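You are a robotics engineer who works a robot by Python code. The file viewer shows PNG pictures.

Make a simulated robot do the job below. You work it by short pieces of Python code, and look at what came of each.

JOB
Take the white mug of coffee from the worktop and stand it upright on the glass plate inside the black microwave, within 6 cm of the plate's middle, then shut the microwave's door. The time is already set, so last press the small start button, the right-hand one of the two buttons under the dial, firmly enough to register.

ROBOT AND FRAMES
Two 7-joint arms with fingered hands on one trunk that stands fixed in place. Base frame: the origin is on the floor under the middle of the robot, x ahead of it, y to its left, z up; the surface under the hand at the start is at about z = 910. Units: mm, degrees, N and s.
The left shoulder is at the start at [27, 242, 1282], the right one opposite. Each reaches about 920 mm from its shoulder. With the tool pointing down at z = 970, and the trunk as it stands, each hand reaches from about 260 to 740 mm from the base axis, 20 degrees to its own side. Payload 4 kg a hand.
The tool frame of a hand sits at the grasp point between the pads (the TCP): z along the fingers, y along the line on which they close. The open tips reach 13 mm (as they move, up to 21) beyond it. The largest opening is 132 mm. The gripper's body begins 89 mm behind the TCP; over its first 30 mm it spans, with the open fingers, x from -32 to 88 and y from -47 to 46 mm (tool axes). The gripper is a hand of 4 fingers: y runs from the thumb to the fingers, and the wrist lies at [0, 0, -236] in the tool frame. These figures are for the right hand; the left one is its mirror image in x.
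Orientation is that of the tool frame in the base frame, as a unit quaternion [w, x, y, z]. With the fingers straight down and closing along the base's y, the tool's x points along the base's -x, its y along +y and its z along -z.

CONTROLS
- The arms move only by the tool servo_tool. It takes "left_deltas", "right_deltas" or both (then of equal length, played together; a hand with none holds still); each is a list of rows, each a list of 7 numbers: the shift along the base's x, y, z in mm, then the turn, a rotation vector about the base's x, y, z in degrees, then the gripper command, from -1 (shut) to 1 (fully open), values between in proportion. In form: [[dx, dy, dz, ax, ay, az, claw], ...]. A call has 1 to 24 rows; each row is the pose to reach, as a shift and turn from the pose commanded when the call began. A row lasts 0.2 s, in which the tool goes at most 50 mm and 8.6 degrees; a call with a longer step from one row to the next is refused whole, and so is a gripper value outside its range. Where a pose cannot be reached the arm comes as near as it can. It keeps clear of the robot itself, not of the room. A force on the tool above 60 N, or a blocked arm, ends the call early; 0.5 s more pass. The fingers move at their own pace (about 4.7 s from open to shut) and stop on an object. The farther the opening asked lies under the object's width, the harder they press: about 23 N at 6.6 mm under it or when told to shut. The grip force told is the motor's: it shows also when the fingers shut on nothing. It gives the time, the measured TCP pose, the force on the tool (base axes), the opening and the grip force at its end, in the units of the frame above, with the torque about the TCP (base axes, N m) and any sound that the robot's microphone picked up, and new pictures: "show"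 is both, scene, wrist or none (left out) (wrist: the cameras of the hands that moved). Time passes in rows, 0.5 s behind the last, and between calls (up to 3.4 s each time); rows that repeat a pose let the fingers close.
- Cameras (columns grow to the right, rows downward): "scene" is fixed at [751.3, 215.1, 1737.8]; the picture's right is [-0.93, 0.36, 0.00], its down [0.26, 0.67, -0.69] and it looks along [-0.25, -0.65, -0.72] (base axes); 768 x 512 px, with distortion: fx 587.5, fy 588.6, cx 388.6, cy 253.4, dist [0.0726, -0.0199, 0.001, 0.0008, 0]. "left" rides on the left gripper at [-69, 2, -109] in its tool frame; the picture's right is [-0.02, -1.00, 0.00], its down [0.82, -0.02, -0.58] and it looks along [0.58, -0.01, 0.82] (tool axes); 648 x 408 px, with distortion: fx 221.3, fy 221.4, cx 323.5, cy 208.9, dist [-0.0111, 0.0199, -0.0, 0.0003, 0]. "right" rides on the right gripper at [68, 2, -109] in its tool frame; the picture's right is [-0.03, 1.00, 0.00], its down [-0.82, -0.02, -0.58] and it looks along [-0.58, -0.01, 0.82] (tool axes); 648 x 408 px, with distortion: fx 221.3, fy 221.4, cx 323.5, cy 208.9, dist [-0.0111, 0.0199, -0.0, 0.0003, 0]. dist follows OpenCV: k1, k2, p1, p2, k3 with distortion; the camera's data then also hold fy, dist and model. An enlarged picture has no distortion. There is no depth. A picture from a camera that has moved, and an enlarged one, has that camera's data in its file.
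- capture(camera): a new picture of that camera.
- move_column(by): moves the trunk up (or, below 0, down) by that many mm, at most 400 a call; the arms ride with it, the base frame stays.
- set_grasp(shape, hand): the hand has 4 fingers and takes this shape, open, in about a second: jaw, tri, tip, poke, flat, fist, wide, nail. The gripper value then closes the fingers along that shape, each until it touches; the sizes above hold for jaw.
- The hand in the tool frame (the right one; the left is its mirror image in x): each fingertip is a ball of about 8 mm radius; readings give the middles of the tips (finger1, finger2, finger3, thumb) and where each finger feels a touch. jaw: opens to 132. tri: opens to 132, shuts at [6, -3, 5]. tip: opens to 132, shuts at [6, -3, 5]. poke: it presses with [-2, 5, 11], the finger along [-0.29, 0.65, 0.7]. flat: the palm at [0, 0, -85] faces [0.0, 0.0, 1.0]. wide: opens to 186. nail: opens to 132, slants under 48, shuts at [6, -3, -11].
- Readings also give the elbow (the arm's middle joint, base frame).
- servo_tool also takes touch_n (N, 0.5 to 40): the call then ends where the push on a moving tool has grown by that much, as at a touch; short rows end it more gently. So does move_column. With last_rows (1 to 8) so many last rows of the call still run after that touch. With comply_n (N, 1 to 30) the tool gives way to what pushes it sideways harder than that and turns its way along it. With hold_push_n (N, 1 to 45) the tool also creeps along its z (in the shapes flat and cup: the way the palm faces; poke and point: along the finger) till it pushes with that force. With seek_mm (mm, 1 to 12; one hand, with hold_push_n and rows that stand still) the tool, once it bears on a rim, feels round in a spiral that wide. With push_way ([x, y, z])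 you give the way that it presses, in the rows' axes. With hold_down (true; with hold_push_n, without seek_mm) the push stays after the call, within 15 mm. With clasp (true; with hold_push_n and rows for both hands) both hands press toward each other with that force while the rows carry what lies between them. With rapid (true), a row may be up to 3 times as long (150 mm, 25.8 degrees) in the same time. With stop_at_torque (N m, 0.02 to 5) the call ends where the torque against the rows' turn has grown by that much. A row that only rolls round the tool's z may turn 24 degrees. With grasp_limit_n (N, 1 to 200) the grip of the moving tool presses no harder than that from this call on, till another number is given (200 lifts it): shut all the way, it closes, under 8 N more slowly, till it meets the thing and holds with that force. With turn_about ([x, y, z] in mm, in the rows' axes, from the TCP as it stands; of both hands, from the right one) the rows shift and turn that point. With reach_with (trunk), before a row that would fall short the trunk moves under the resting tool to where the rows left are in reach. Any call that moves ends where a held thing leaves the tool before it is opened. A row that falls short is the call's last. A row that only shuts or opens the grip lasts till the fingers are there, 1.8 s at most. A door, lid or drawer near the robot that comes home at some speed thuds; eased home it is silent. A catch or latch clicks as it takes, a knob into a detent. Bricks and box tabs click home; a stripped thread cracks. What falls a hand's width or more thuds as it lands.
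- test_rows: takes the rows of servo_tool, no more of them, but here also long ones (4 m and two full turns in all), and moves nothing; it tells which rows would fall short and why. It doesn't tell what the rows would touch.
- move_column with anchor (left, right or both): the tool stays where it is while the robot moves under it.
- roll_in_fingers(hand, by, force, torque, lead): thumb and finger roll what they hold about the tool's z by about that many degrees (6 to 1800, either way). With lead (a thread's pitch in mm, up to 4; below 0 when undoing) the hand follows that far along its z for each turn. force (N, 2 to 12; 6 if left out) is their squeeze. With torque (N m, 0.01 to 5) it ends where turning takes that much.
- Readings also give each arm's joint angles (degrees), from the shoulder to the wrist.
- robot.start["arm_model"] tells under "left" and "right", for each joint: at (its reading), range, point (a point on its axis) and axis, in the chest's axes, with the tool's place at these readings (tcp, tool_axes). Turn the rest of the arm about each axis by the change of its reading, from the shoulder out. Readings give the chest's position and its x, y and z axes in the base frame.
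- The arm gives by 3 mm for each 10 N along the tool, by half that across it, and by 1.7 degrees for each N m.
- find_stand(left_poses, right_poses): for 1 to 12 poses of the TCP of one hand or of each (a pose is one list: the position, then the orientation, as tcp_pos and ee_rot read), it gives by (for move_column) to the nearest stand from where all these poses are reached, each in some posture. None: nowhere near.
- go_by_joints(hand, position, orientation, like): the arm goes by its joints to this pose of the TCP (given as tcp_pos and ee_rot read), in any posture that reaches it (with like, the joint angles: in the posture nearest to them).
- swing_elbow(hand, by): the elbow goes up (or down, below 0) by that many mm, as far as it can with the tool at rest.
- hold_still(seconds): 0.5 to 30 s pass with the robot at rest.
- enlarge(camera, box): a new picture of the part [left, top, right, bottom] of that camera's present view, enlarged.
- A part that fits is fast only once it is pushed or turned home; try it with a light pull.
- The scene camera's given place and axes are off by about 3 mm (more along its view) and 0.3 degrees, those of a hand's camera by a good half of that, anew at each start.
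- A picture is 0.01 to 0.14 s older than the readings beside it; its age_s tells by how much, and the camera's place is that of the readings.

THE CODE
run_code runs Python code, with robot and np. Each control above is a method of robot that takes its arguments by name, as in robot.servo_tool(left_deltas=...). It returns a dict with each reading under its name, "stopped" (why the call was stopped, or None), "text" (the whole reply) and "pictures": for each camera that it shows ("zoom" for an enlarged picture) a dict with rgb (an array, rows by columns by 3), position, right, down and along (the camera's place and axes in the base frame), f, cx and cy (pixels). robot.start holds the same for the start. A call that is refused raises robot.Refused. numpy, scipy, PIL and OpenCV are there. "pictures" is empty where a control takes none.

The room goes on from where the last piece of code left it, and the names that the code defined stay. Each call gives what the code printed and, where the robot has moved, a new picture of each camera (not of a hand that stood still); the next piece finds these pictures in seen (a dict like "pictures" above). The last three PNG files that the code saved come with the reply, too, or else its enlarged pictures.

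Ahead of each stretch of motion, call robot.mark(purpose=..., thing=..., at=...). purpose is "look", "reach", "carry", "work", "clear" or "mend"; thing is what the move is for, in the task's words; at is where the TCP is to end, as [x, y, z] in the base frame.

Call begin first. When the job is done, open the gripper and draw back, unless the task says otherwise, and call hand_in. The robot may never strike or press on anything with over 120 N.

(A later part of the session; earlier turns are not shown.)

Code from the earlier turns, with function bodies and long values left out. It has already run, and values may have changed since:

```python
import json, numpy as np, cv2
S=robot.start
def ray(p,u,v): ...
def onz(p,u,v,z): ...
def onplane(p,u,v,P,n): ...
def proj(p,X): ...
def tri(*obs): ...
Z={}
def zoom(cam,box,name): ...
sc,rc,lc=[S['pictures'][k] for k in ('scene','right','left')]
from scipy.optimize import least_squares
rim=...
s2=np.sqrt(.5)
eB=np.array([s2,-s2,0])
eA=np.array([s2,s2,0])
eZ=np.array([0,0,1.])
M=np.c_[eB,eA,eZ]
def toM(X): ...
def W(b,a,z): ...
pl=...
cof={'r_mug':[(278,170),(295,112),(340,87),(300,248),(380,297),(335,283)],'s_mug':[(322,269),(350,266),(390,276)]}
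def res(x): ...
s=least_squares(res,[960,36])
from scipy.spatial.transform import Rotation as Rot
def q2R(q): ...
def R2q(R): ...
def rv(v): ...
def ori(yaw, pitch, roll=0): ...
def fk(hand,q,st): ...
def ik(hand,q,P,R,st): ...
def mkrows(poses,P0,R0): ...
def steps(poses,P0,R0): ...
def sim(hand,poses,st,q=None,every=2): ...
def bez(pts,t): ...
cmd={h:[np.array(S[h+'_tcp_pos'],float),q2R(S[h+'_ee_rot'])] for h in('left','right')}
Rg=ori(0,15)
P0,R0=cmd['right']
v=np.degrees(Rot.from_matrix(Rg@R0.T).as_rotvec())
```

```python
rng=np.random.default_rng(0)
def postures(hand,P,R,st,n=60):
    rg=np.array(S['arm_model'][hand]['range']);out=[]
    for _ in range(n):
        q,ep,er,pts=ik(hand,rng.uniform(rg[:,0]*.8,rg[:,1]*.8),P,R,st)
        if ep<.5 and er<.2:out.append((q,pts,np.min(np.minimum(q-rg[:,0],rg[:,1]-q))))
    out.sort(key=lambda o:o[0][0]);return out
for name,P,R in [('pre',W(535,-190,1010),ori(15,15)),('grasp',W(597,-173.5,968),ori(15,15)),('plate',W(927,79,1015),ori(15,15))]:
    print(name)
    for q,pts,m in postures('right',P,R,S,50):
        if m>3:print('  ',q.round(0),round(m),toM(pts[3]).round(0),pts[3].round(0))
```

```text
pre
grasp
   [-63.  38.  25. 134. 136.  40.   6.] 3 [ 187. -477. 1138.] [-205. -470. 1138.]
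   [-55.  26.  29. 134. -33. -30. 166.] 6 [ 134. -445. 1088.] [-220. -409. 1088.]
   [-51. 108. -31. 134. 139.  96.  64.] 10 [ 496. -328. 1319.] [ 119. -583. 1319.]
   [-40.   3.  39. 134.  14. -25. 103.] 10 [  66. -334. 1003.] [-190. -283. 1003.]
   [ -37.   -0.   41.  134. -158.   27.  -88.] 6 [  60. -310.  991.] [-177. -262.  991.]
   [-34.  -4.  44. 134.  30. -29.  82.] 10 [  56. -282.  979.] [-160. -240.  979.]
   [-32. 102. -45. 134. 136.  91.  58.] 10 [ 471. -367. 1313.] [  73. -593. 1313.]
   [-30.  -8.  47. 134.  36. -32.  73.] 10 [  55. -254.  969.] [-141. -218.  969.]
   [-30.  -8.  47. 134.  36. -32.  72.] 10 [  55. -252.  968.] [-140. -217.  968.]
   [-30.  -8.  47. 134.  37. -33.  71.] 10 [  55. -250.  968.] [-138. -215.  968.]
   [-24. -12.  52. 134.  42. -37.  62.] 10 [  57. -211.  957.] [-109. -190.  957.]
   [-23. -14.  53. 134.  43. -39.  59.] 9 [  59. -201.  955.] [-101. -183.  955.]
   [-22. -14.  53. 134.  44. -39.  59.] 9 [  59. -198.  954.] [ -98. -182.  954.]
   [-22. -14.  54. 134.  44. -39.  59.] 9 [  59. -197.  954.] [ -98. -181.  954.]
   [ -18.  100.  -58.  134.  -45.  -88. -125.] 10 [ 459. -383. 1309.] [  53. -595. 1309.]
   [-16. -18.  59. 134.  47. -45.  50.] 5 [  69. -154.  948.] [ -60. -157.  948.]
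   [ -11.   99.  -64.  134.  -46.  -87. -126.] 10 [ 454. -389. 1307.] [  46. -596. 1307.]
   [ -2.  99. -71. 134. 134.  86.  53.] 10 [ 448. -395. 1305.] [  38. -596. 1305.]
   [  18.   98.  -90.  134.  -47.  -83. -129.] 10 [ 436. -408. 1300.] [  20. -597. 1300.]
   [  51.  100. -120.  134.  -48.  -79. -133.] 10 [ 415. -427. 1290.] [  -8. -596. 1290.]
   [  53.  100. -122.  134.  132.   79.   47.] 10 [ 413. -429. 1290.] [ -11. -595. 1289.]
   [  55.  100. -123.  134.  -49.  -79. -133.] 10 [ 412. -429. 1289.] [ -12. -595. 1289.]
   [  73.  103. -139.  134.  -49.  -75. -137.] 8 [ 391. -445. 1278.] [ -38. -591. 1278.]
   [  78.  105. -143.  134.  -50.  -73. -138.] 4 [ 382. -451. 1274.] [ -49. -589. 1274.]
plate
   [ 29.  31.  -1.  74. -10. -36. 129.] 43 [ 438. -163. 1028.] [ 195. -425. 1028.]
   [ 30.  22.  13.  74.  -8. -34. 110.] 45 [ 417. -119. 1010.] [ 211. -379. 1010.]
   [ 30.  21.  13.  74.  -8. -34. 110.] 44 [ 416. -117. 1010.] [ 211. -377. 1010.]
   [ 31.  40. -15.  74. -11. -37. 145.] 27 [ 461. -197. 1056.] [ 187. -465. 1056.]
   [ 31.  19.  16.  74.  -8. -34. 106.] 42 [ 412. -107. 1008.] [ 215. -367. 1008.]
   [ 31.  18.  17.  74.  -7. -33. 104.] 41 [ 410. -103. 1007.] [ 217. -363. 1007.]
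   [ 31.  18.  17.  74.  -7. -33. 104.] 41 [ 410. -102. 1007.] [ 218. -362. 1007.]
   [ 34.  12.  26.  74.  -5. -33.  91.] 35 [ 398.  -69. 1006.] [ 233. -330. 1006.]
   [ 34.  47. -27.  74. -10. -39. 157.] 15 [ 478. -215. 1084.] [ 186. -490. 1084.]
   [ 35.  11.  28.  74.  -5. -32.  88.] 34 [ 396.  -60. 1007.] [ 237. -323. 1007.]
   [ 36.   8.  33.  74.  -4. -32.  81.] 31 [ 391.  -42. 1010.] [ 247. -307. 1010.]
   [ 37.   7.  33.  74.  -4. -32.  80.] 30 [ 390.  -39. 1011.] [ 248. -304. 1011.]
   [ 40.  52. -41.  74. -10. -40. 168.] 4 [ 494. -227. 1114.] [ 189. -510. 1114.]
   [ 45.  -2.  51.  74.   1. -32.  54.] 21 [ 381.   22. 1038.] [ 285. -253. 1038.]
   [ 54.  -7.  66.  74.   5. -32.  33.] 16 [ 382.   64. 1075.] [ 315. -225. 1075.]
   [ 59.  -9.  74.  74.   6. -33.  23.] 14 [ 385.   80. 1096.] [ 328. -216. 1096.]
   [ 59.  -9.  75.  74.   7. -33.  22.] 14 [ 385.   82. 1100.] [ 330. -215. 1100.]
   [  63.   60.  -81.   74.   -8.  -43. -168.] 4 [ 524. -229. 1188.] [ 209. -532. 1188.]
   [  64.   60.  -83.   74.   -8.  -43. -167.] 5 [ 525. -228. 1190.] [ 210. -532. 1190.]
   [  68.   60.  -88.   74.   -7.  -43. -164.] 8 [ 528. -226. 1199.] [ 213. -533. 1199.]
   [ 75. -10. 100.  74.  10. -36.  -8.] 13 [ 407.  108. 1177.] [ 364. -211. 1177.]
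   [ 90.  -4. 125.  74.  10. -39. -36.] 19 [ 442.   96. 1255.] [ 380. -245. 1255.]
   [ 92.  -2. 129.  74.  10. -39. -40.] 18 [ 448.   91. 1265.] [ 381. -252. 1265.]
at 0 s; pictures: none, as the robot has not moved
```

```python
def hand_spheres(hand,w=132):
    s=[];sx=1 if hand=='right' else -1;h=w/2+8
    for x in(-18,18):
        for sy in(-1,1):
            for z,y,r in[(10,h,9),(-8,h+1,10),(-25,h+3,13),(-45,.75*h+14,13),(-65,.45*h+26,13),(-85,.2*h+28,13)]:s.append((x,sy*y,z,r))
    for z in(-105,-125):
        for y in(-14,14):s.append((0,y,z,35))
    s+=[(sx*68,0,-115,24),(sx*50,0,-135,20),(0,0,-165,40),(0,0,-200,45),(0,0,-236,62)]
    return np.array(s,float)
def boxd(p,lo,hi):
    d=np.maximum(np.array(lo)-p,p-np.array(hi));return np.linalg.norm(np.maximum(d,0),axis=1)+np.minimum(d.max(1),0)
H=np.array([733.,275.5])
def doorframe(ang):
    a=np.radians(ang);u=np.array([-np.sin(a),-np.cos(a)]);n=np.array([-np.cos(a),np.sin(a)]);return u,n  # along the door, outward
def room(p,ang=95,mug=(597.4,-173.5,910)):
    d={}
    d['top']=boxd(p,[527,-2000,0],[1150,311,910])
    d['mw']=np.min([boxd(p,[762,-212,910],[1110,277,952]),boxd(p,[762,-212,1172],[1110,277,1203]),boxd(p,[762,-212,910],[1110,-90,1203]),boxd(p,[762,249,910],[1110,277,1203]),boxd(p,[733,-212,925],[765,-104,1203]),boxd(p,[709,-180,1045],[735,-136,1089])],axis=0)
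    u,n=doorframe(ang);pd=np.c_[(p[:,:2]-H)@u,(p[:,:2]-H)@n,p[:,2]]
    d['door']=boxd(pd,[0,-29,925],[373,0,1203]);d['handle']=boxd(pd,[338,0,976],[356,47,1157])
    if mug is not None:
        r=np.hypot(p[:,0]-mug[0],p[:,1]-mug[1]);d['mug']=boxd(np.c_[r,p[:,2]],[-40,mug[2]],[40,mug[2]+95])
    return d
def clear(hand,P,R,pts=None,w=132,**k):
    s=hand_spheres(hand,w);c=s[:,:3]@R.T+P;r=s[:,3]
    if pts is not None:
        f=np.array([pts[3]*(1-t)+pts[5]*t for t in np.linspace(0,1,7)]+[pts[1]*(1-t)+pts[3]*t for t in np.linspace(0,1,6)]);c=np.r_[c,f];r=np.r_[r,[62]*len(f)]
    return {a:int(round((b-r).min())) for a,b in room(c@M,**k).items()}
def jpath(hand,q0,q1,st,n=12):
    Pa=fk(hand,q0,st)[0];Pb=fk(hand,q1,st)[0]
    for t in np.linspace(0,1,n+1):
        P,R,pts,_=fk(hand,np.array(q0)*(1-t)+np.array(q1)*t,st)
        print(round(t,2),toM(P).round(0),'z',(M.T@R[:,2]).round(2),'off',round(np.linalg.norm(P-(Pa*(1-t)+Pb*t))),clear(hand,P,R,pts))
for up,Pp,Rp in [(0,W(530,-191.5,978),ori(15,10)),(80,W(510,-197,990),ori(15,12))]:
    st=dict(S);st['chest position']=np.array(S['chest position'])+[0,0,up]
    q,ep,er,pts=ik('right',[-45,12,33,134,0,-25,120],Pp,Rp,st);print(up,q.round(0),ep,er,pts[3].round())
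    jpath('right',S['right_joint angles'],q,st)
def pose(P,R):return [*map(float,P),*R2q(R)]
print(robot.find_stand(right_poses=[pose(W(530,-191.5,978),ori(15,10)),pose(W(597,-173.5,968),ori(15,10)),pose(W(597,-173.5,1030),ori(15,10)),pose(W(650,50,1035),ori(15,10)),pose(W(927,79,1015),ori(15,10))])['text'])
print(robot.find_stand(left_poses=[pose(W(725,70,1165),ori(-10,10,180))])['text'])
```

```text
0 [-54.  -3.  36. 138.  -3.  -9. 121.] 0.01442828288851104 0.0020536655408005125 [-250. -242. 1059.]
0.0 [ 569.  -80. 1181.] z [-0. -0. -1.] off 0 {'top': 252, 'mw': 84, 'door': 264, 'handle': 335, 'mug': 157}
0.08 [ 5.200e+02 -1.000e+00  1.148e+03] z [-0.19  0.19 -0.96] off 101 {'top': 198, 'mw': 141, 'door': 202, 'handle': 250, 'mug': 130}
0.17 [ 459.   62. 1134.] z [-0.41  0.36 -0.83] off 192 {'top': 167, 'mw': 151, 'door': 153, 'handle': 185, 'mug': 167}
0.25 [ 402.  108. 1141.] z [-0.61  0.5  -0.61] off 267 {'top': 175, 'mw': 148, 'door': 122, 'handle': 155, 'mug': 123}
0.33 [ 364.  138. 1166.] z [-0.72  0.62 -0.32] off 324 {'top': 135, 'mw': 156, 'door': 109, 'handle': 147, 'mug': 93}
0.42 [ 352.  153. 1198.] z [-0.71  0.71  0.  ] off 359 {'top': 114, 'mw': 170, 'door': 96, 'handle': 125, 'mug': 80}
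0.5 [ 370.  154. 1225.] z [-0.56  0.78  0.29] off 371 {'top': 121, 'mw': 179, 'door': 85, 'handle': 115, 'mug': 82}
0.58 [ 411.  140. 1233.] z [-0.29  0.82  0.5 ] off 359 {'top': 129, 'mw': 183, 'door': 88, 'handle': 118, 'mug': 89}
0.67 [ 464.  109. 1217.] z [0.04 0.82 0.58] off 324 {'top': 123, 'mw': 197, 'door': 106, 'handle': 143, 'mug': 87}
0.75 [ 515.   60. 1174.] z [0.38 0.76 0.52] off 268 {'top': 112, 'mw': 171, 'door': 143, 'handle': 197, 'mug': 86}
0.83 [ 549.   -9. 1113.] z [0.68 0.65 0.35] off 193 {'top': 120, 'mw': 120, 'door': 201, 'handle': 266, 'mug': 82}
0.92 [ 556.  -95. 1042.] z [0.87 0.47 0.1 ] off 102 {'top': 98, 'mw': 99, 'door': 279, 'handle': 345, 'mug': 7}
1.0 [ 530. -192.  978.] z [ 0.95  0.25 -0.17] off 0 {'top': 40, 'mw': 166, 'door': 371, 'handle': 425, 'mug': 44}
80 [-53.  -7.  32. 128.  -6.  -0. 119.] 0.02341955311089692 0.001124193032215525 [-245. -218. 1134.]
0.0 [ 569.  -80. 1261.] z [-0. -0. -1.] off 0 {'top': 332, 'mw': 101, 'door': 274, 'handle': 350, 'mug': 237}
0.08 [ 523.   -3. 1226.] z [-0.2   0.18 -0.96] off 97 {'top': 277, 'mw': 140, 'door': 206, 'handle': 264, 'mug': 198}
0.17 [ 466.   60. 1208.] z [-0.42  0.34 -0.84] off 185 {'top': 241, 'mw': 180, 'door': 159, 'handle': 204, 'mug': 221}
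0.25 [ 412.  106. 1211.] z [-0.62  0.48 -0.62] off 259 {'top': 240, 'mw': 166, 'door': 134, 'handle': 182, 'mug': 187}
0.33 [ 375.  138. 1230.] z [-0.73  0.6  -0.33] off 317 {'top': 206, 'mw': 162, 'door': 119, 'handle': 149, 'mug': 151}
0.42 [ 363.  156. 1255.] z [-0.72  0.7  -0.02] off 355 {'top': 178, 'mw': 165, 'door': 94, 'handle': 125, 'mug': 131}
0.5 [ 380.  161. 1274.] z [-0.57  0.77  0.27] off 371 {'top': 175, 'mw': 171, 'door': 81, 'handle': 119, 'mug': 123}
0.58 [ 419.  150. 1276.] z [-0.31  0.82  0.47] off 364 {'top': 176, 'mw': 185, 'door': 81, 'handle': 123, 'mug': 119}
0.67 [ 470.  120. 1253.] z [0.03 0.83 0.55] off 333 {'top': 159, 'mw': 192, 'door': 97, 'handle': 142, 'mug': 109}
0.75 [ 517.   70. 1204.] z [0.37 0.78 0.5 ] off 279 {'top': 139, 'mw': 170, 'door': 134, 'handle': 189, 'mug': 98}
0.83 [ 5.460e+02 -1.000e+00  1.135e+03] z [0.67 0.67 0.33] off 204 {'top': 141, 'mw': 129, 'door': 194, 'handle': 258, 'mug': 106}
0.92 [ 546.  -92. 1059.] z [0.87 0.49 0.07] off 110 {'top': 116, 'mw': 108, 'door': 278, 'handle': 340, 'mug': 25}
1.0 [ 510. -197.  990.] z [ 0.94  0.25 -0.21] off 0 {'top': 51, 'mw': 182, 'door': 378, 'handle': 426, 'mug': 58}
by: 0.0
by: None
at 0 s; pictures: scene
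```

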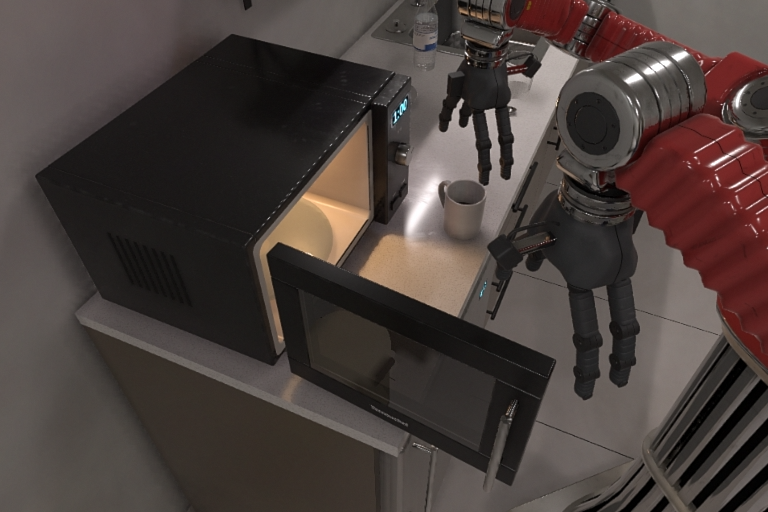

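```python
import time
def rv(v):return cv2.Rodrigues(np.radians(np.array(v,float)))[0]
def lg(R):return np.degrees(Rot.from_matrix(R).as_rotvec())
rgR=np.array(S['arm_model']['right']['range'])
def run(hand,poses,st,q):
    Q=[];E=0
    for P,R,g in poses:
        q,ep,er,pts=ik(hand,q,P,R,st);Q.append(q);E=max(E,ep+er)
        if E>1:break
    return np.array(Q),E
Rg=ori(15,3)
v=lg(Rg@R0.T);v2=v*(1-360/np.linalg.norm(v));print(M.T@v,np.linalg.norm(v))
Ppre=W(597.4,-173.5,970)-75*Rg[:,2]+[0,0,8]
def mk(x,vv,n=20):
    c1=toM(P0)*2/3+toM(Ppre)/3+x[0:3];c2=toM(P0)/3+toM(Ppre)*2/3+x[3:6]
    return [(W(*bez([toM(P0),c1,c2,toM(Ppre)],t)),rv(bez([np.zeros(3),vv/3+M@x[6:9],vv*2/3+M@x[9:12],vv],t))@R0,1) for t in np.linspace(0,1,n+1)[1:]]
t0=time.time();out=[]
while time.time()-t0<50:
    x=np.r_[rng.normal(0,60,6),rng.normal(0,55,6)];k=rng.integers(2)
    poses=mk(x,(v,v2)[k]);Q,E=run('right',poses,S,S['right_joint angles'])
    if E<1:out.append((np.abs(np.diff(Q,axis=0)).max(1).sum(),k,x,Q))
print(len(out));out.sort(key=lambda o:o[0])
for L,k,x,Q in out[:25]:print(round(L),k,Q[-1].round(0),np.minimum(Q[2:]-rgR[:,0],rgR[:,1]-Q[2:]).min(0).round(0),x.round(0))
```

```text
[-96.20338658 -55.41485397 113.03662857] 158.43982147320722
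191
169 1 [  57.   90. -145.  134.  115.  108.   50.] [101.  34.   0.  10.  49.   3.  82.] [-14. -38.  18. -15. -82.  -2.  88. 110. -31.  50.   7.  16.]
173 1 [  9.  90. -97. 134. 115. 108.  50.] [75. 49. 50. 10. 49.  6. 95.] [ 24.  13.  75.  52.  16.  24.  87.  90.  80.  -9.  81. -13.]
174 1 [  44.   90. -131.  134.  115.  108.   50.] [103.  36.  14.  10.  49.   6. 101.] [ -7.  40. -13. -37.  77.  -9. 106.  38.  37.   8.  52.  78.]
174 1 [ -6.  90. -82. 134. 115. 108.  50.] [57. 49. 63. 10. 49.  2. 78.] [  13.  -20.    7. -108.   73.  -63.   52.  149.   61.  -37.   33.  -16.]
175 1 [  26.   90. -114.  134.  115.  108.   50.] [89. 43. 31. 10. 49.  7. 91.] [ 22.  22.  67. -57. -58.  23.  67. 107.  67.  21. -38.  30.]
175 1 [  36.   90. -123.  134.  115.  108.   50.] [102.  40.  24.  10.  49.   7. 111.] [ 69. -52. -26.  33.  26. -93. 112.  34.  73.   0.  82. -32.]
177 1 [ 12.  90. -99. 134. 115. 108.  50.] [ 78.  47.  47.  10.  49.   7. 101.] [ 36.  66. -45. -35. 128. -73.  92.  83.  57.  30. -21.  49.]
178 1 [  17.   90. -104.  134.  115.  108.   50.] [82. 47. 42. 10. 49.  7. 82.] [ 34. -14. -86. -28.  77.  51.  47.  82.  27.  -3.  48.  38.]
178 1 [  59.   90. -146.  134.  115.  108.   50.] [ 96.  31.   0.  10.  49.   7. 101.] [ 14.   1. -59.   9. -91.  80. 113.   8.  57. -36.  65.  11.]
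178 1 [  58.   90. -146.  134.  115.  108.   50.] [92. 27.  0. 10. 49.  7. 70.] [-30. -60.  55.  89. -27.  44.  55.  65. -19. -38. -18.  96.]
179 1 [  47.   90. -135.  134.  115.  108.   50.] [112.  41.  12.  10.  49.   7.  96.] [ 85. -10.  61.  39. -51.  18.  73.  37.  59.   3. -17.  77.]
179 1 [  20.   90. -108.  134.  115.  108.   50.] [86. 46. 39. 10. 49.  7. 96.] [-27.  -8. 118.  65. -20.  11.  56.  97. 102.  37. -55.  53.]
179 1 [  59.   90. -147.  134.  115.  108.   50.] [85. 31.  0. 10. 49.  7. 79.] [-96.  65. -54.  19. -42.   2.  73.  69.  -8.  28. -13.  28.]
179 1 [  43.   90. -131.  134.  115.  108.   50.] [109.  42.  16.  10.  49.   7.  89.] [ 61.   3.   9.  67. -26.  28.  55.  50.  46.  34. -16.  54.]
180 1 [  51.   90. -138.  134.  115.  108.   50.] [110.  36.   9.   7.  49.   7.  84.] [-35. -17.  -2. -56.  62.  34.  36.  70.  70.  12.  11. -31.]
180 1 [  58.   90. -146.  134.  115.  108.   50.] [108.  33.   0.  10.  49.   7. 102.] [ -91. -134.  -71.  -51.   -3. -113.   79.   58.   68.  -28.   13.  -52.]
181 1 [  42.   90. -130.  134.  115.  108.   50.] [108.  37.  17.  10.  49.   7.  50.] [ -7.  63.  60.  -8.  67. -46.  20.  98. -32.  11.  82. -46.]
181 1 [  58.   90. -145.  134.  115.  108.   50.] [80. 22.  1. 10. 49.  7. 94.] [ 77. -21. -14.  55. -45.  -0.  99.  23.  16. -26. -55.  96.]
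181 1 [  31.   90. -119.  134.  115.  108.   50.] [97. 44. 28. 10. 49.  7. 62.] [-39.  30. -16. 123.  60.  18.  10.  88.  10.  12.   6.  28.]
181 1 [-11.  90. -77. 134. 115. 108.  50.] [55. 53. 70. 10. 49.  0. 62.] [-66.  47. -76.  38.  31.  15. -14. 115.   4. 101.  34.  76.]
182 1 [  57.   90. -145.  134.  115.  108.   50.] [107.  36.   2.  10.  49.   7.  61.] [-160.  -68.   16.  -70.   22. -111.   -9.   73.   28.  -47.   37.   -7.]
182 1 [  42.   90. -129.  134.  115.  108.   50.] [90. 32. 18. 10. 49.  7. 60.] [-30.  17. -18. -60. -20.  55.  10.  81.  25. -92.  46.  13.]
182 1 [  54.   90. -142.  134.  115.  108.   50.] [113.  39.   5.  10.  49.   7.  85.] [ 11.  -8. -44.  27. -36. -39.  28.  54.  67.  22. -17. -11.]
182 1 [  46.   90. -134.  134.  115.  108.   50.] [111.  40.  12.  10.  49.   7.  67.] [ 48.  17. -40. -55.  42. -43.  25.  59.   2.  11.  18.  32.]
182 1 [  56.   90. -144.  134.  115.  108.   50.] [109.  34.   3.  10.  49.   7. 105.] [  67.   23. -118.  -38.   93.   -7.  109.   41.   52.  -92.  -26.   83.]
at 0 s; pictures: none, as the robot has not moved
```

```python
from scipy.optimize import minimize
q0=np.array(S['right_joint angles'],float)
def ang(Ra,Rb):return np.degrees(np.arccos(np.clip((np.trace(Ra@Rb.T)-1)/2,-1,1)))
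qpre=ik('right',[-45,12,33,134,0,-25,120],Ppre,Rg,S)[0];print(qpre.round())
def cost(q,zel):
    F=[fk('right',q0*(1-t)+q*t,S) for t in np.linspace(0,1,7)]
    Ps=np.array([f[0] for f in F])
    L=np.linalg.norm(np.diff(Ps,axis=0),axis=1).sum()+np.linalg.norm(Ps[-1]-Ppre)
    A=sum(ang(F[i][1],F[i+1][1]) for i in range(6))+ang(F[-1][1],Rg)
    s=hand_spheres('right');pen=0
    for f in F[1:]:
        d=room((s[:,:3]@f[1].T+f[0])@M);pen+=sum(max(0,80-(b-s[:,3]).min())**2 for b in d.values())
    return L+2*A+.1*pen+.05*max(0,F[-1][2][3][2]-zel)**2
cands=[]
for zel in(1100,1030):
  for t in (.4,.8):
    r=minimize(cost,q0*(1-t)+qpre*t,args=(zel,),method='L-BFGS-B',bounds=[(a+10,b-6) for a,b in rgR],options=dict(maxiter=60,eps=1e-3))
    P,R,pts,_=fk('right',r.x,S);print(zel,round(r.fun),r.x.round(),toM(P),'z',(M.T@R[:,2]).round(2),'x',(M.T@R[:,0]).round(2),'elb',pts[3].round(),'left',round(ang(R,Rg)));cands.append(r.x)
jpath('right',q0,cands[-1],S,8)
```

```text
[-52.  -8.  36. 134.  -5.   2. 119.]
1100 727 [ -6.  57.  46. 123. -84. 109. 151.] [ 554.4  -72.5 1137.8] z [-0.03  0.52 -0.85] x [-1.   -0.1  -0.02] elb [  26. -552. 1108.] left 152
1100 727 [ -6.  57.  46. 123. -84. 109. 151.] [ 554.4  -72.5 1137.8] z [-0.03  0.52 -0.85] x [-1.   -0.1  -0.02] elb [  26. -552. 1108.] left 152
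1030 780 [ -5.  43.  51. 122. -78. 109. 166.] [ 525.7  -61.8 1127.2] z [-0.17  0.74 -0.65] x [-0.95  0.06  0.31] elb [  20. -501. 1039.] left 128
1030 780 [ -5.  43.  51. 122. -78. 109. 166.] [ 525.2  -61.7 1126.8] z [-0.17  0.74 -0.65] x [-0.95  0.06  0.31] elb [  20. -501. 1039.] left 128
0.0 [ 569.  -80. 1181.] z [-0. -0. -1.] off 0 {'top': 252, 'mw': 84, 'door': 264, 'handle': 335, 'mug': 157}
0.12 [ 558.  -48. 1178.] z [-0.03  0.09 -1.  ] off 30 {'top': 242, 'mw': 95, 'door': 234, 'handle': 304, 'mug': 148}
0.25 [ 547.  -24. 1174.] z [-0.07  0.19 -0.98] off 54 {'top': 230, 'mw': 112, 'door': 211, 'handle': 277, 'mug': 142}
0.38 [ 537.   -7. 1170.] z [-0.12  0.29 -0.95] off 69 {'top': 217, 'mw': 128, 'door': 194, 'handle': 259, 'mug': 139}
0.5 [5.290e+02 1.000e+00 1.165e+03] z [-0.17  0.4  -0.9 ] off 75 {'top': 188, 'mw': 141, 'door': 185, 'handle': 253, 'mug': 135}
0.62 [ 5.250e+02 -1.000e+00  1.159e+03] z [-0.21  0.5  -0.84] off 71 {'top': 159, 'mw': 148, 'door': 187, 'handle': 257, 'mug': 130}
0.75 [ 523.  -11. 1150.] z [-0.23  0.59 -0.77] off 57 {'top': 138, 'mw': 139, 'door': 199, 'handle': 269, 'mug': 115}
0.88 [ 524.  -32. 1140.] z [-0.21  0.67 -0.71] off 34 {'top': 132, 'mw': 128, 'door': 222, 'handle': 292, 'mug': 95}
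1.0 [ 525.  -62. 1127.] z [-0.17  0.74 -0.65] off 0 {'top': 142, 'mw': 125, 'door': 257, 'handle': 327, 'mug': 77}
at 0 s; pictures: none, as the robot has not moved
```

```python
Pg=W(597.4,-173.5,968)
def seg(Pa,Ra,Pb,Rb,n,via=(),g=(1,1),ease=False):
    v=lg(Rb@Ra.T);o=[]
    for t in np.linspace(0,1,n+1)[1:]:
        s=t*t*(3-2*t) if ease else t
        o.append((bez([Pa,*via,Pb],s),rv(v*s)@Ra,g[0]+(g[1]-g[0])*t))
    return o
for qs in ([-6,57,46,123,-84,109,151],[-15,48,42,122,-70,85,150],[-18,40,45,120,-60,75,145],[-10,32,50,120,-55,85,140]):
    qs=np.array(qs,float);P,R,pts,_=fk('right',qs,S);print('\n==',qs,toM(P),ang(R,Rg));jpath('right',q0,qs,S,4)
    poses=seg(P,R,Ppre,Rg,12,via=[W(470,-150,1010)])+seg(Ppre,Rg,Pg,Rg,3)+seg(Pg,Rg,W(927,79,1035),Rg,15,via=[W(597,-173,1060),W(597,20,1040),W(650,79,1035)])
    q=qs
    for i,(P,R,g) in enumerate(poses):
        q,ep,er,pts=ik('right',q,P,R,S)
        if i%3==2:print(i,toM(P).round(),q.round(),round(ep+er,1),pts[3].round(),clear('right',P,R,pts,mug=(597.4,-173.5,910) if i<15 else None))
```

```text
13 -0.99] off 37 {'top': 234, 'mw': 98, 'door': 228, 'handle': 298, 'mug': 142}
0.5 [ 550.  -26. 1163.] z [-0.07  0.28 -0.96] off 52 {'top': 212, 'mw': 113, 'door': 210, 'handle': 281, 'mug': 125}
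0.75 [ 548.  -35. 1150.] z [-0.08  0.42 -0.9 ] off 40 {'top': 183, 'mw': 117, 'door': 217, 'handle': 292, 'mug': 103}
1.0 [ 552.  -72. 1135.] z [-0.04  0.53 -0.85] off 0 {'top': 168, 'mw': 120, 'door': 254, 'handle': 329, 'mug': 74}
2 [ 520. -109. 1079.] [-15.  25.  66. 130. -87. 104. 158.] 0.0 [ -48. -415.  980.] {'top': 93, 'mw': 150, 'door': 313, 'handle': 380, 'mug': 43}
5 [ 504. -141. 1034.] [-15.  -2.  77. 130. -86.  93. 162.] 0.0 [ -69. -261.  940.] {'top': 68, 'mw': 132, 'door': 377, 'handle': 416, 'mug': 63}
8 [ 506. -169. 1002.] [-10. -22.  84. 130. -87.  79. 171.] 0.0 [ -37. -141.  947.] {'top': 58, 'mw': 145, 'door': 366, 'handle': 409, 'mug': 13}
11 [ 525. -193.  982.] [-50. -10.  38. 134. -59.   4. 172.] 0.0 [-233. -201. 1042.] {'top': 43, 'mw': 171, 'door': 373, 'handle': 425, 'mug': 49}
14 [ 597. -174.  968.] [-44.   7.  32. 127. -55.  -9. 172.] 0.0 [-204. -299. 1017.] {'top': 28, 'mw': 101, 'door': 348, 'handle': 427, 'mug': 25}
17 [ 599. -137. 1019.] [-47.  18.  26. 136. -47. -27. 168.] 0.0 [-203. -367. 1041.] {'top': 79, 'mw': 76, 'door': 311, 'handle': 393}
20 [ 614.  -61. 1037.] [-35.  25.  14. 137. -43. -42. 158.] 0.0 [-137. -399. 1008.] {'top': 97, 'mw': 57, 'door': 235, 'handle': 332}
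23 [ 658.   13. 1039.] [-16.  27.   4. 129. -40. -49. 152.] 0.0 [ -41. -406.  973.] {'top': 99, 'mw': 58, 'door': 156, 'handle': 292}
26 [ 754.   63. 1036.] [  1.  30.  -1. 111. -36. -46. 151.] 0.0 [  57. -417.  974.] {'top': 68, 'mw': 56, 'door': 101, 'handle': 268}
29 [ 927.   79. 1035.] [ 27.  33.  -4.  72. -34. -27. 154.] 0.0 [ 184. -431. 1025.] {'top': 61, 'mw': 39, 'door': 160, 'handle': 349}

== [-15.  48.  42. 122. -70.  85. 150.] [ 513.     2.4 1119.8] 129.5321062948409
0.0 [ 569.  -80. 1181.] z [-0. -0. -1.] off 0 {'top': 252, 'mw': 84, 'door': 264, 'handle': 335, 'mug': 157}
0.25 [ 539.   -9. 1155.] z [-0.13  0.22 -0.97] off 54 {'top': 206, 'mw': 122, 'door': 201, 'handle': 261, 'mug': 128}
0.5 [ 510.   31. 1138.] z [-0.28  0.45 -0.85] off 78 {'top': 170, 'mw': 142, 'door': 163, 'handle': 217, 'mug': 139}
0.75 [ 500.   37. 1129.] z [-0.33  0.67 -0.66] off 62 {'top': 147, 'mw': 112, 'door': 160, 'handle': 223, 'mug': 132}
1.0 [ 513.    2. 1120.] z [-0.24  0.84 -0.49] off 0 {'top': 130, 'mw': 105, 'door': 202, 'handle': 271, 'mug': 98}
2 [ 498.  -67. 1070.] [-28.  19.  57. 126. -69.  79. 150.] 0.0 [-120. -384.  991.] {'top': 91, 'mw': 159, 'door': 298, 'handle': 361, 'mug': 68}
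5 [ 494. -123. 1030.] [-32.  -2.  62. 125. -66.  70. 153.] 0.0 [-157. -257.  978.] {'top': 79, 'mw': 141, 'door': 346, 'handle': 383, 'mug': 52}
8 [ 504. -165. 1001.] [-32. -18.  63. 127. -69.  54. 164.] 0.0 [-150. -160.  984.] {'top': 63, 'mw': 149, 'door': 359, 'handle': 401, 'mug': 10}
11 [ 525. -193.  982.] [-50. -10.  38. 134. -58.   4. 171.] 0.0 [-233. -201. 1043.] {'top': 43, 'mw': 171, 'door': 373, 'handle': 425, 'mug': 49}
14 [ 597. -174.  968.] [-44.   7.  32. 127. -55.  -9. 172.] 0.0 [-204. -299. 1017.] {'top': 28, 'mw': 101, 'door': 348, 'handle': 427, 'mug': 25}
17 [ 599. -137. 1019.] [-47.  18.  26. 136. -47. -27. 168.] 0.0 [-203. -366. 1041.] {'top': 79, 'mw': 76, 'door': 311, 'handle': 393}
20 [ 614.  -61. 1037.] [-35.  25.  14. 137. -43. -42. 158.] 0.0 [-137. -399. 1008.] {'top': 97, 'mw': 57, 'door': 235, 'handle': 332}
23 [ 658.   13. 1039.] [-16.  27.   4. 129. -40. -49. 152.] 0.0 [ -41. -406.  973.] {'top': 99, 'mw': 58, 'door': 156, 'handle': 292}
26 [ 754.   63. 1036.] [  1.  30.  -1. 111. -36. -46. 151.] 0.0 [  57. -417.  974.] {'top': 68, 'mw': 56, 'door': 101, 'handle': 268}
29 [ 927.   79. 1035.] [ 27.  33.  -4.  72. -34. -27. 154.] 0.0 [ 184. -431. 1025.] {'top': 61, 'mw': 39, 'door': 160, 'handle': 349}

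== [-18.  40.  45. 120. -60.  75. 145.] [ 522.7    2.7 1149.3] 113.22803346961538
0.0 [ 569.  -80. 1181.] z [-0. -0. -1.] off 0 {'top': 252, 'mw': 84, 'door': 264, 'handle': 335, 'mug': 157}
0.25 [ 527.   10. 1155.] z [-0.19  0.29 -0.94] off 78 {'top': 200, 'mw': 140, 'door': 186, 'handle': 241, 'mug': 137}
0.5 [ 491.   59. 1149.] z [-0.39  0.57 -0.73] off 113 {'top': 172, 'mw': 129, 'door': 144, 'handle': 196, 'mug': 136}
0.75 [ 490.   59. 1153.] z [-0.41  0.81 -0.42] off 89 {'top': 137, 'mw': 93, 'door': 153, 'handle': 221, 'mug': 112}
1.0 [ 523.    3. 1149.] z [-0.18  0.97 -0.16] off 0 {'top': 153, 'mw': 106, 'door': 222, 'handle': 305, 'mug': 108}
2 [ 503.  -67. 1087.] [-31.  15.  54. 124. -59.  69. 144.] 0.0 [-137. -356.  987.] {'top': 102, 'mw': 151, 'door': 307, 'handle': 346, 'mug': 67}
5 [ 497. -122. 1038.] [-35.  -4.  57. 124. -56.  61. 147.] 0.0 [-173. -243.  987.] {'top': 85, 'mw': 140, 'door': 335, 'handle': 373, 'mug': 50}
8 [ 504. -165. 1003.] [-37. -16.  55. 127. -59.  45. 157.] 0.0 [-177. -166. 1000.] {'top': 65, 'mw': 153, 'door': 356, 'handle': 399, 'mug': 14}
11 [ 525. -193.  982.] [-50. -10.  38. 134. -59.   4. 172.] 0.0 [-233. -200. 1042.] {'top': 43, 'mw': 171, 'door': 373, 'handle': 425, 'mug': 49}
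14 [ 597. -174.  968.] [-44.   7.  32. 127. -55.  -9. 172.] 0.0 [-204. -299. 1017.] {'top': 28, 'mw': 101, 'door': 348, 'handle': 427, 'mug': 25}
17 [ 599. -137. 1019.] [-47.  18.  26. 136. -47. -27. 168.] 0.0 [-203. -367. 1041.] {'top': 79, 'mw': 76, 'door': 311, 'handle': 393}
20 [ 614.  -61. 1037.] [-35.  25.  14. 137. -43. -42. 158.] 0.0 [-137. -399. 1008.] {'top': 97, 'mw': 57, 'door': 235, 'handle': 332}
23 [ 658.   13. 1039.] [-16.  27.   4. 129. -40. -49. 152.] 0.0 [ -41. -406.  974.] {'top': 99, 'mw': 58, 'door': 156, 'handle': 292}
26 [ 754.   63. 1036.] [  1.  30.  -1. 111. -36. -46. 151.] 0.0 [  57. -418.  974.] {'top': 68, 'mw': 56, 'door': 101, 'handle': 268}
29 [ 927.   79. 1035.] [ 27.  33.  -4.  72. -34. -27. 154.] 0.0 [ 184. -431. 1025.] {'top': 61, 'mw': 39, 'door': 160, 'handle': 349}

== [-10.  32.  50. 120. -55.  85. 140.] [ 500.4  -17.7 1188.2] 116.67370711678566
0.0 [ 569.  -80. 1181.] z [-0. -0. -1.] off 0 {'top': 252, 'mw': 84, 'door': 264, 'handle': 335, 'mug': 157}
0.25 [ 520.   13. 1169.] z [-0.21  0.3  -0.93] off 85 {'top': 213, 'mw': 146, 'door': 187, 'handle': 239, 'mug': 151}
0.5 [ 480.   57. 1176.] z [-0.43  0.58 -0.69] off 120 {'top': 158, 'mw': 136, 'door': 156, 'handle': 206, 'mug': 120}
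0.75 [ 476.   48. 1190.] z [-0.47  0.82 -0.33] off 91 {'top': 118, 'mw': 97, 'door': 183, 'handle': 244, 'mug': 98}
1.0 [ 500.  -18. 1188.] z [-0.26  0.97 -0.01] off 0 {'top': 139, 'mw': 112, 'door': 260, 'handle': 320, 'mug': 104}
2 [ 490.  -78. 1108.] [-23.   8.  59. 122. -55.  80. 139.] 0.0 [-100. -319.  958.] {'top': 100, 'mw': 173, 'door': 310, 'handle': 351, 'mug': 74}
5 [ 491. -128. 1048.] [-28.  -9.  62. 121. -55.  70. 143.] 0.0 [-133. -214.  965.] {'top': 93, 'mw': 149, 'door': 338, 'handle': 375, 'mug': 60}
8 [ 503. -166. 1005.] [-30. -21.  61. 125. -60.  52. 156.] 0.0 [-139. -142.  984.] {'top': 66, 'mw': 155, 'door': 357, 'handle': 400, 'mug': 18}
11 [ 525. -193.  982.] [-50. -10.  38. 134. -59.   4. 172.] 0.0 [-233. -201. 1043.] {'top': 43, 'mw': 171, 'door': 373, 'handle': 425, 'mug': 49}
14 [ 597. -174.  968.] [-44.   7.  32. 127. -55.  -9. 172.] 0.0 [-204. -299. 1017.] {'top': 28, 'mw': 101, 'door': 348, 'handle': 427, 'mug': 25}
17 [ 599. -137. 1019.] [-47.  18.  26. 136. -47. -27. 168.] 0.0 [-203. -367. 1041.] {'top': 79, 'mw': 76, 'door': 311, 'handle': 393}
20 [ 614.  -61. 1037.] [-35.  25.  14. 137. -43. -42. 158.] 0.0 [-137. -399. 1008.] {'top': 97, 'mw': 57, 'door': 235, 'handle': 332}
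23 [ 658.   13. 1039.] [-16.  27.   4. 129. -40. -49. 152.] 0.0 [ -41. -406.  974.] {'top': 99, 'mw': 58, 'door': 156, 'handle': 292}
26 [ 754.   63. 1036.] [  1.  30.  -1. 111. -36. -46. 151.] 0.0 [  57. -418.  974.] {'top': 68, 'mw': 56, 'door': 101, 'handle': 268}
29 [ 927.   79. 1035.] [ 27.  33.  -4.  72. -34. -27. 154.] 0.0 [ 184. -431. 1025.] {'top': 61, 'mw': 39, 'door': 160, 'handle': 349}
at 0 s; pictures: none, as the robot has not moved
```

```python
HS=hand_spheres('right')
def fast(hand,q,poses,st):
    Q=[];q=np.array(q,float)
    for P,R,g in poses:
        for it in range(2):
            p,r,pts,axs=fk(hand,q,st)
            e=np.r_[(P-p)/300,cv2.Rodrigues(R@r.T)[0].ravel()]
            J=np.r_[np.cross(axs,p-pts).T/300,axs.T]
            q=q+np.degrees(J.T@np.linalg.solve(J@J.T+1e-5*np.eye(6),e))
        Q.append(q)
    return np.array(Q)
def curve(Pa,Ra,Pb,Rb,x,n):
    v=lg(Rb@Ra.T)
    return [(bez([Pa,Pa*2/3+Pb/3+M@x[0:3],Pa/3+Pb*2/3+M@x[3:6],Pb],t),rv(bez([np.zeros(3),v/3+M@x[6:9],v*2/3+M@x[9:12],v],t))@Ra,1) for t in np.linspace(0,1,n+1)[1:]]
Rpre=ori(25,5);Ppre=Pg-78*Rpre[:,2]+[0,0,8]
tail=seg(Ppre,Rpre,Pg,Rg,2)+seg(Pg,Rg,W(927,79,1035),Rg,8,via=[W(597,-173,1060),W(597,20,1040),W(650,79,1035)])
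def total(x,usej,show=False):
    if usej:
        qs=x[12:];F=[fk('right',q0*(1-t)+qs*t,S)[:2]+(1,) for t in(0,.25,.5,.75,1)]
    else: qs=q0;F=[(P0,R0,1)]
    c=curve(F[-1][0],F[-1][1],Ppre,Rpre,x,12);A=F+c
    Q=np.r_[[qs],fast('right',qs,c+tail,S)]
    L=sum(np.linalg.norm(A[i][0]-A[i+1][0]) for i in range(len(A)-1));T=sum(ang(A[i][1],A[i+1][1]) for i in range(len(A)-1))
    mg=np.minimum(Q-rgR[:,0],rgR[:,1]-Q)[(0 if usej else 1):].min(0)
    pen=(np.maximum(0,np.array([10,33,15,4,20,3,14])-mg)**2).sum()
    d=room(np.concatenate([HS[:,:3]@R.T+P for P,R,g in A])@M);cl=min((b-np.tile(HS[:,3],len(A))).min() for b in d.values())
    f=L+2*T+2*pen+max(0,42-cl)**2+.3*max(0,Q[-1][1]-40)**2+.5*np.abs(np.diff(Q,axis=0)).max(1).sum()
    if show:
        print('L',round(L),'T',round(T),'margins',mg.round(),'clear',round(cl))
        for q,p in list(zip(Q[1:],c+tail))[1::2]:print(toM(p[0]).round(),q.round())
    return f
def cem(usej,mu,sd,T):
    t0=time.time();best=(1e18,mu);C=np.diag(sd**2)
    while time.time()-t0<T:
        X=rng.multivariate_normal(mu,C,40);f=np.array([total(x,usej) for x in X]);o=np.argsort(f)[:10]
        if f[o[0]]<best[0]:best=(f[o[0]],X[o[0]])
        D=X[o]-mu;C=.8*C+.2*D.T@D/10;mu=X[o].mean(0)
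    return best
b1=cem(True,np.r_[np.zeros(12),[-10,62,35,122,-75,95,135]],np.r_[[30]*6,[25]*6,[8]*7].astype(float),50)
print(b1[0],b1[1].round());total(b1[1],True,True)
```

```text
886.1514677250026 [ 16.  45.  56.  -1. -11.  75.  52.  29.  -6.  39.   2. -19. -59.  86.
  79. 114. -71. 104. 123.]
L 246 T 200 margins [ 7. 25. 68.  6. 93. 11. 27.] clear 41
[ 562.  -98. 1150.] [-58.  65.  72. 108. -47.  82. 122.]
[ 557. -114. 1138.] [-55.  44.  62. 114. -34.  62. 125.]
[ 550. -138. 1118.] [-54.  25.  55. 123. -29.  43. 131.]
[ 542. -164. 1086.] [-56.  12.  50. 130. -27.  27. 136.]
[ 534. -188. 1041.] [-58.   5.  44. 133. -24.  15. 140.]
[ 527. -206.  983.] [-59.   2.  39. 131. -21.   9. 145.]
[ 597. -174.  968.] [-41.   2.  35. 127. -26.  -6. 140.]
[ 601. -120. 1025.] [-39.   8.  29. 137. -25. -23. 138.]
[ 631.  -22. 1039.] [-22.  10.  16. 134. -31. -36. 132.]
[ 724.   54. 1037.] [ -2.  13.  11. 117. -31. -38. 131.]
[ 927.   79. 1035.] [ 27.  23.   9.  73. -27. -21. 133.]
at 0 s; pictures: none, as the robot has not moved
```

```python
b0=cem(False,np.r_[np.zeros(6),60,30,0,60,30,0],np.r_[[50]*6,[50]*6].astype(float),50)
print(b0[0],b0[1].round());total(b0[1],False,True)
```

```text
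16721.523169009077 [ -32.  -26. -211.  178.   30.  392.   28.  -20.  -10.  154.  152. -209.]
L 416 T 256 margins [ 16.  21.  96. -12. -66.   3.  55.] clear 40
[ 564. -108. 1101.] [ 44. 109. -41. 129. -83.  76. 115.]
[ 581. -127. 1108.] [ 48. 113. -50. 118. -65.  69. 107.]
[ 603. -142. 1149.] [ 49. 110. -49. 102. -50.  81. 106.]
[ 613. -157. 1176.] [ 45. 101. -34.  93. -57. 101. 106.]
[ 594. -177. 1137.] [ 37.  98. -26. 122. -93. 111.  88.]
[ 527. -206.  983.] [   5.  126.  -40.  141. -179.  110.   85.]
[ 597. -174.  968.] [ -50.   96.  -29.  131. -227.  108.   54.]
[ 601. -120. 1025.] [ -47.   99.  -22.  137. -227.  101.   48.]
[ 631.  -22. 1039.] [ -18.   69.  -21.  135. -224.   80.   12.]
[ 724.   54. 1037.] [   5.   56.  -26.  117. -216.   66.    0.]
[ 927.   79. 1035.] [  33.   47.  -30.   73. -215.   36.   -1.]
at 0 s; pictures: none, as the robot has not moved
```

```python
sh=fk('left',S['left_joint angles'],S)[2][1];print(toM(sh))
for b,a,z in [(725,70,1165),(720,100,1175),(718,130,1180),(700,100,1175),(680,100,1175),(650,100,1175)]:
    d=M.T@(W(b,a,z)-sh);D=np.linalg.norm(d);yaw=np.degrees(np.arctan2(d[1],d[0]));pit=-np.degrees(np.arcsin(d[2]/D))
    print((b,a,z),round(D),round(yaw),round(pit),[robot.find_stand(left_poses=[pose(W(b,a,z),ori(yaw,pit+dp,r))])['text'] for r,dp in((180,0),(180,12),(90,0),(0,0))])
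PL,RL=cmd['left']
poses=seg(PL,RL,W(720,100,1175),ori(-6,12,180),20)
print(robot.test_rows(left_deltas=mkrows(poses,PL,RL))['text']);sim('left',poses,S,every=4)
```

```text
[-152.7  190.1 1281.2]
(725, 70, 1165) 894 -8 7 ['by: None', 'by: None', 'by: None', 'by: None']
(720, 100, 1175) 884 -6 7 ['by: None', 'by: None', 'by: None', 'by: None']
(718, 130, 1180) 879 -4 7 ['by: None', 'by: None', 'by: None', 'by: None']
(700, 100, 1175) 864 -6 7 ['by: None', 'by: None', 'by: None', 'by: None']
(680, 100, 1175) 844 -6 7 ['by: -100.0', 'by: None', 'by: -100.0', 'by: -100.0']
(650, 100, 1175) 815 -6 7 ['by: 0.0', 'by: 0.0', 'by: -100.0', 'by: -100.0']
left hand would fall short: row 18, 19, 20 (row 18: the arm would meet the robot's body; short by 8.0 mm and 2.0 degrees; no clear posture reaches the last pose from here; with reach_with the robot looks for a place from which the rows are in reach)
left fingertips at the last pose, as now bent (base frame): [[642.0, -398.0, 1193.0], [637.0, -392.0, 1158.0], [522.0, -485.0, 1158.0], [527.0, -491.0, 1194.0]]
3 [ 442.2  251.2 1256.8] [108.  -2. -76.  77. -90.  96. -19.] 0.0 0.0 elb [ 114.  400. 1386.] wr [ 379.  234. 1484.]
7 [ 511.6  213.4 1236.3] [ 105.   -6.  -80.   79. -103.   81.  -21.] 0.0 0.0 elb [ 132.  383. 1369.] wr [ 389.  190. 1437.]
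11 [ 581.1  175.6 1215.9] [ 101.  -10.  -85.   78. -120.   65.  -21.] 0.0 0.0 elb [ 152.  361. 1342.] wr [ 407.  158. 1375.]
15 [ 650.5  137.8 1195.4] [  96.  -17.  -91.   69. -139.   48.  -20.] 0.0 0.0 elb [ 174.  328. 1305.] wr [ 440.  136. 1302.]
19 [ 720.  100. 1175.] [  85.  -23.  -93.   49. -164.   26.  -16.] 61.4 3.8 elb [ 184.  291. 1231.] wr [ 488.  170. 1220.]
at 0 s; pictures: scene
```

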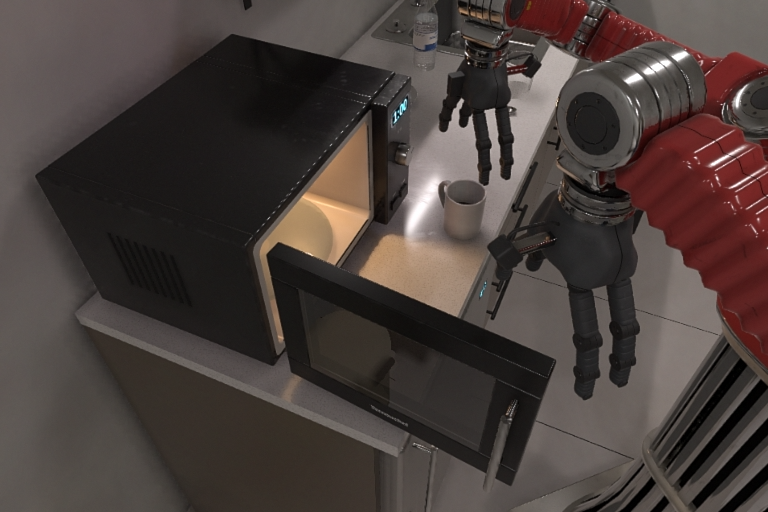

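```python
LH=hand_spheres('left');LHc=LH[:,:3]@RL.T+PL
lp=fk('left',S['left_joint angles'],S)[2]
LHc=np.r_[LHc,[lp[3]*(1-t)+lp[5]*t for t in np.linspace(0,1,6)]];LHr=np.r_[LH[:,3],[62]*6]
def toleft(P,R,pts,w):
    s=hand_spheres('right',w);c=np.r_[s[:,:3]@R.T+P,[pts[3]*(1-t)+pts[5]*t for t in np.linspace(0,1,6)]];r=np.r_[s[:,3],[62]*6]
    return round((np.linalg.norm(c[:,None]-LHc[None],axis=2)-r[:,None]-LHr[None]).min())
def whole(q,Ppre,Rpre,Rg):
    Pp=W(927,79,1015);Rh=ori(72,55);Ph=W(580,325,1175);Rc=ori(15,25);Pc=W(712,0,1172);Rb=ori(10,15)
    ps=seg(Ppre,Rpre,Pg,Rg,3)+seg(Pg,Rg,W(927,79,1035),Rg,12,via=[W(597,-173,1060),W(597,20,1040),W(650,79,1035)])
    ps+=seg(Pp,Rg,W(720,40,1040),Rg,3)+seg(W(720,40,1040),Rg,Ph,Rh,15,via=[W(600,20,1080),W(590,200,1330),W(580,330,1290)])
    ps+=seg(Ph,Rh,Pc,Rc,15,via=[W(560,180,1175),W(590,10,1172)])+seg(Pc,Rc,W(715,-180,962),Rb,9,via=[W(620,-30,1150),W(620,-190,985)])
    for i,(P,R,g) in enumerate(ps):
        q,ep,er,pts=ik('right',q,P,R,S)
        if i%3==2:
            c=clear('right',P,R,pts,w=80 if i<22 else 0,mug=None);print(i,toM(P).round(),q.round(),round(ep+er,1),pts[3].round(),'mw',c['mw'],'top',c['top'],'door',c['door'],'L',toleft(P,R,pts,0))
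np.set_printoptions(suppress=True,linewidth=160)
print('low');whole([-59,2,39,131,-21,9,145],Ppre,Rpre,Rg)
Rg2=ori(15,8);Pp2=Pg-75*Rg2[:,2]
print('high');whole(ik('right',[10,90,-97,134,115,108,50],Pp2,Rg2,S)[0],Pp2,Rg2,Rg2)
```

```text
low
2 [ 597. -174.  968.] [-41.   2.  35. 127. -26.  -6. 140.] 0.0 [-194. -274. 1005.] mw 104 top 28 door 372 L 455
5 [ 601. -120. 1025.] [-39.   8.  29. 137. -25. -22. 138.] 0.0 [-178. -306.  998.] mw 76 top 86 door 318 L 383
8 [ 631.  -22. 1039.] [-22.   9.  16. 134. -30. -36. 132.] 0.0 [ -84. -308.  950.] mw 79 top 99 door 218 L 301
11 [ 724.   54. 1037.] [ -2.  13.  11. 117. -31. -38. 130.] 0.0 [  39. -326.  936.] mw 60 top 78 door 135 L 258
14 [ 927.   79. 1035.] [ 28.  23.   9.  72. -27. -21. 132.] 0.0 [ 196. -386. 1005.] mw 39 top 49 door 165 L 325
17 [ 720.   40. 1040.] [ -4.  14.  12. 119. -29. -38. 130.] 0.0 [  27. -334.  938.] mw 64 top 82 door 149 L 264
20 [ 647.   64. 1108.] [ -3.  28.   7. 138.  -7. -65. 119.] 0.0 [  32. -412.  969.] mw 85 top 149 door 131 L 208
23 [ 608.  140. 1196.] [ 27.  32.  -4. 140.  12. -97. 113.] 0.0 [ 183. -428. 1022.] mw 128 top 85 door 90 L 124
26 [ 590.  229. 1250.] [  51.   25.  -14.  125.   24. -110.  108.] 0.0 [ 294. -383. 1095.] mw 156 top 129 door 29 L 57
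29 [ 582.  300. 1243.] [  60.   18.  -17.  108.   32. -111.  102.] 0.0 [ 330. -345. 1130.] mw 165 top 163 door 12 L 40
32 [ 580.  325. 1175.] [  58.   17.  -17.   96.   40. -109.   93.] 0.0 [ 328. -337. 1120.] mw 153 top 155 door -14 L 51
35 [ 574.  236. 1175.] [  48.   24.  -12.  118.   36. -113.  103.] 0.0 [ 282. -380. 1077.] mw 162 top 115 door -7 L 65
38 [ 583.  151. 1174.] [  37.   30.   -3.  133.   32. -114.  109.] 0.0 [ 229. -419. 1049.] mw 152 top 93 door 78 L 116
41 [ 607.   77. 1173.] [  26.   34.    8.  140.   28. -110.  111.] 0.0 [ 173. -445. 1029.] mw 127 top 88 door 152 L 176
44 [ 650.   24. 1172.] [  17.   35.   16.  140.   20. -102.  112.] 0.0 [ 131. -452. 1015.] mw 84 top 93 door 204 L 213
47 [ 712.    0. 1172.] [ 16.  34.  16. 133.   8. -93. 116.] 0.0 [ 129. -445. 1009.] mw 23 top 94 door 224 L 218
50 [ 651.  -62. 1113.] [ -8.  24.  28. 144.   5. -80. 115.] 11.1 [   1. -402.  965.] mw 66 top 169 door 290 L 273
53 [ 652. -144. 1022.] [-28.  14.  38. 137.   8. -48. 113.] 0.0 [-119. -347.  975.] mw 33 top 83 door 371 L 377
56 [ 715. -180.  962.] [-25.  16.  38. 118.   7. -31. 111.] 0.0 [ -98. -358.  970.] mw -6 top 23 door 400 L 441
high
2 [ 597. -174.  968.] [ 16.  94. -90. 130. 127.  91.  52.] 0.0 [  28. -597. 1273.] mw 102 top 30 door 372 L 451
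5 [ 601. -120. 1025.] [ 21.  96. -84. 140. 135.  89.  41.] 0.0 [  27. -597. 1289.] mw 75 top 87 door 318 L 379
8 [ 631.  -22. 1039.] [ 30.  83. -74. 137. 148.  88.  24.] 0.0 [  69. -590. 1221.] mw 78 top 101 door 218 L 292
11 [ 724.   54. 1037.] [ 40.  71. -68. 119. 157.  77.  16.] 0.0 [ 121. -569. 1178.] mw 59 top 99 door 134 L 244
14 [ 927.   79. 1035.] [ 52.  58. -65.  74. 160.  43.  13.] 0.0 [ 197. -529. 1158.] mw 30 top 96 door 165 L 331
17 [ 720.   40. 1040.] [ 38.  74. -68. 121. 157.  76.  17.] 0.0 [ 110. -574. 1187.] mw 63 top 102 door 148 L 252
20 [ 647.   64. 1108.] [ -7.  58.  -3. 139. 164.  73. -27.] 55.3 [  38. -563. 1130.] mw 85 top 165 door 130 L 201
23 [ 608.  140. 1196.] [  39.  -23.   24.  138.  164.  100. -128.] 0.0 [ 249. -116. 1035.] mw 127 top 232 door 89 L 120
26 [ 590.  229. 1250.] [  54.  -23.   18.  123.  157.  113. -126.] 0.0 [ 307. -114. 1106.] mw 155 top 239 door 29 L 41
29 [ 582.  300. 1243.] [  61.  -23.   19.  107.  159.  115. -127.] 9.4 [ 326. -114. 1141.] mw 165 top 254 door 12 L -9
32 [ 580.  325. 1175.] [  61.  -23.   25.   96.  161.  115. -134.] 15.2 [ 326. -116. 1138.] mw 153 top 238 door -14 L -11
35 [ 574.  236. 1175.] [  53.  -23.   25.  118.  157.  115. -136.] 37.2 [ 302. -116. 1097.] mw 162 top 235 door -7 L 42
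38 [ 583.  151. 1174.] [  49.  -23.   29.  133.  156.  115. -139.] 29.5 [ 289. -118. 1077.] mw 152 top 230 door 78 L 96
41 [ 607.   77. 1173.] [  48.  -22.   37.  140.  158.  114. -140.] 0.0 [ 286. -125. 1069.] mw 127 top 223 door 117 L 133
44 [ 650.   24. 1172.] [  47.  -20.   44.  140.  162.  104. -136.] 0.0 [ 285. -142. 1060.] mw 84 top 209 door 125 L 153
47 [ 712.    0. 1172.] [  48.  -19.   48.  133.  163.   87. -129.] 0.0 [ 287. -149. 1059.] mw 23 top 200 door 127 L 155
50 [ 651.  -62. 1113.] [  39.  -23.   59.  144.  164.   85. -137.] 59.3 [ 244. -129. 1025.] mw 66 top 173 door 157 L 214
53 [ 652. -144. 1022.] [  69.  -20.  107.  143.  164.   90. -172.] 120.5 [ 339. -146. 1145.] mw 33 top 83 door 81 L 94
56 [ 715. -180.  962.] [  65.  -12.  110.  128.  164.   82. -172.] 153.1 [ 336. -196. 1115.] mw -6 top 23 door 115 L 129
at 0 s; pictures: none, as the robot has not moved
```

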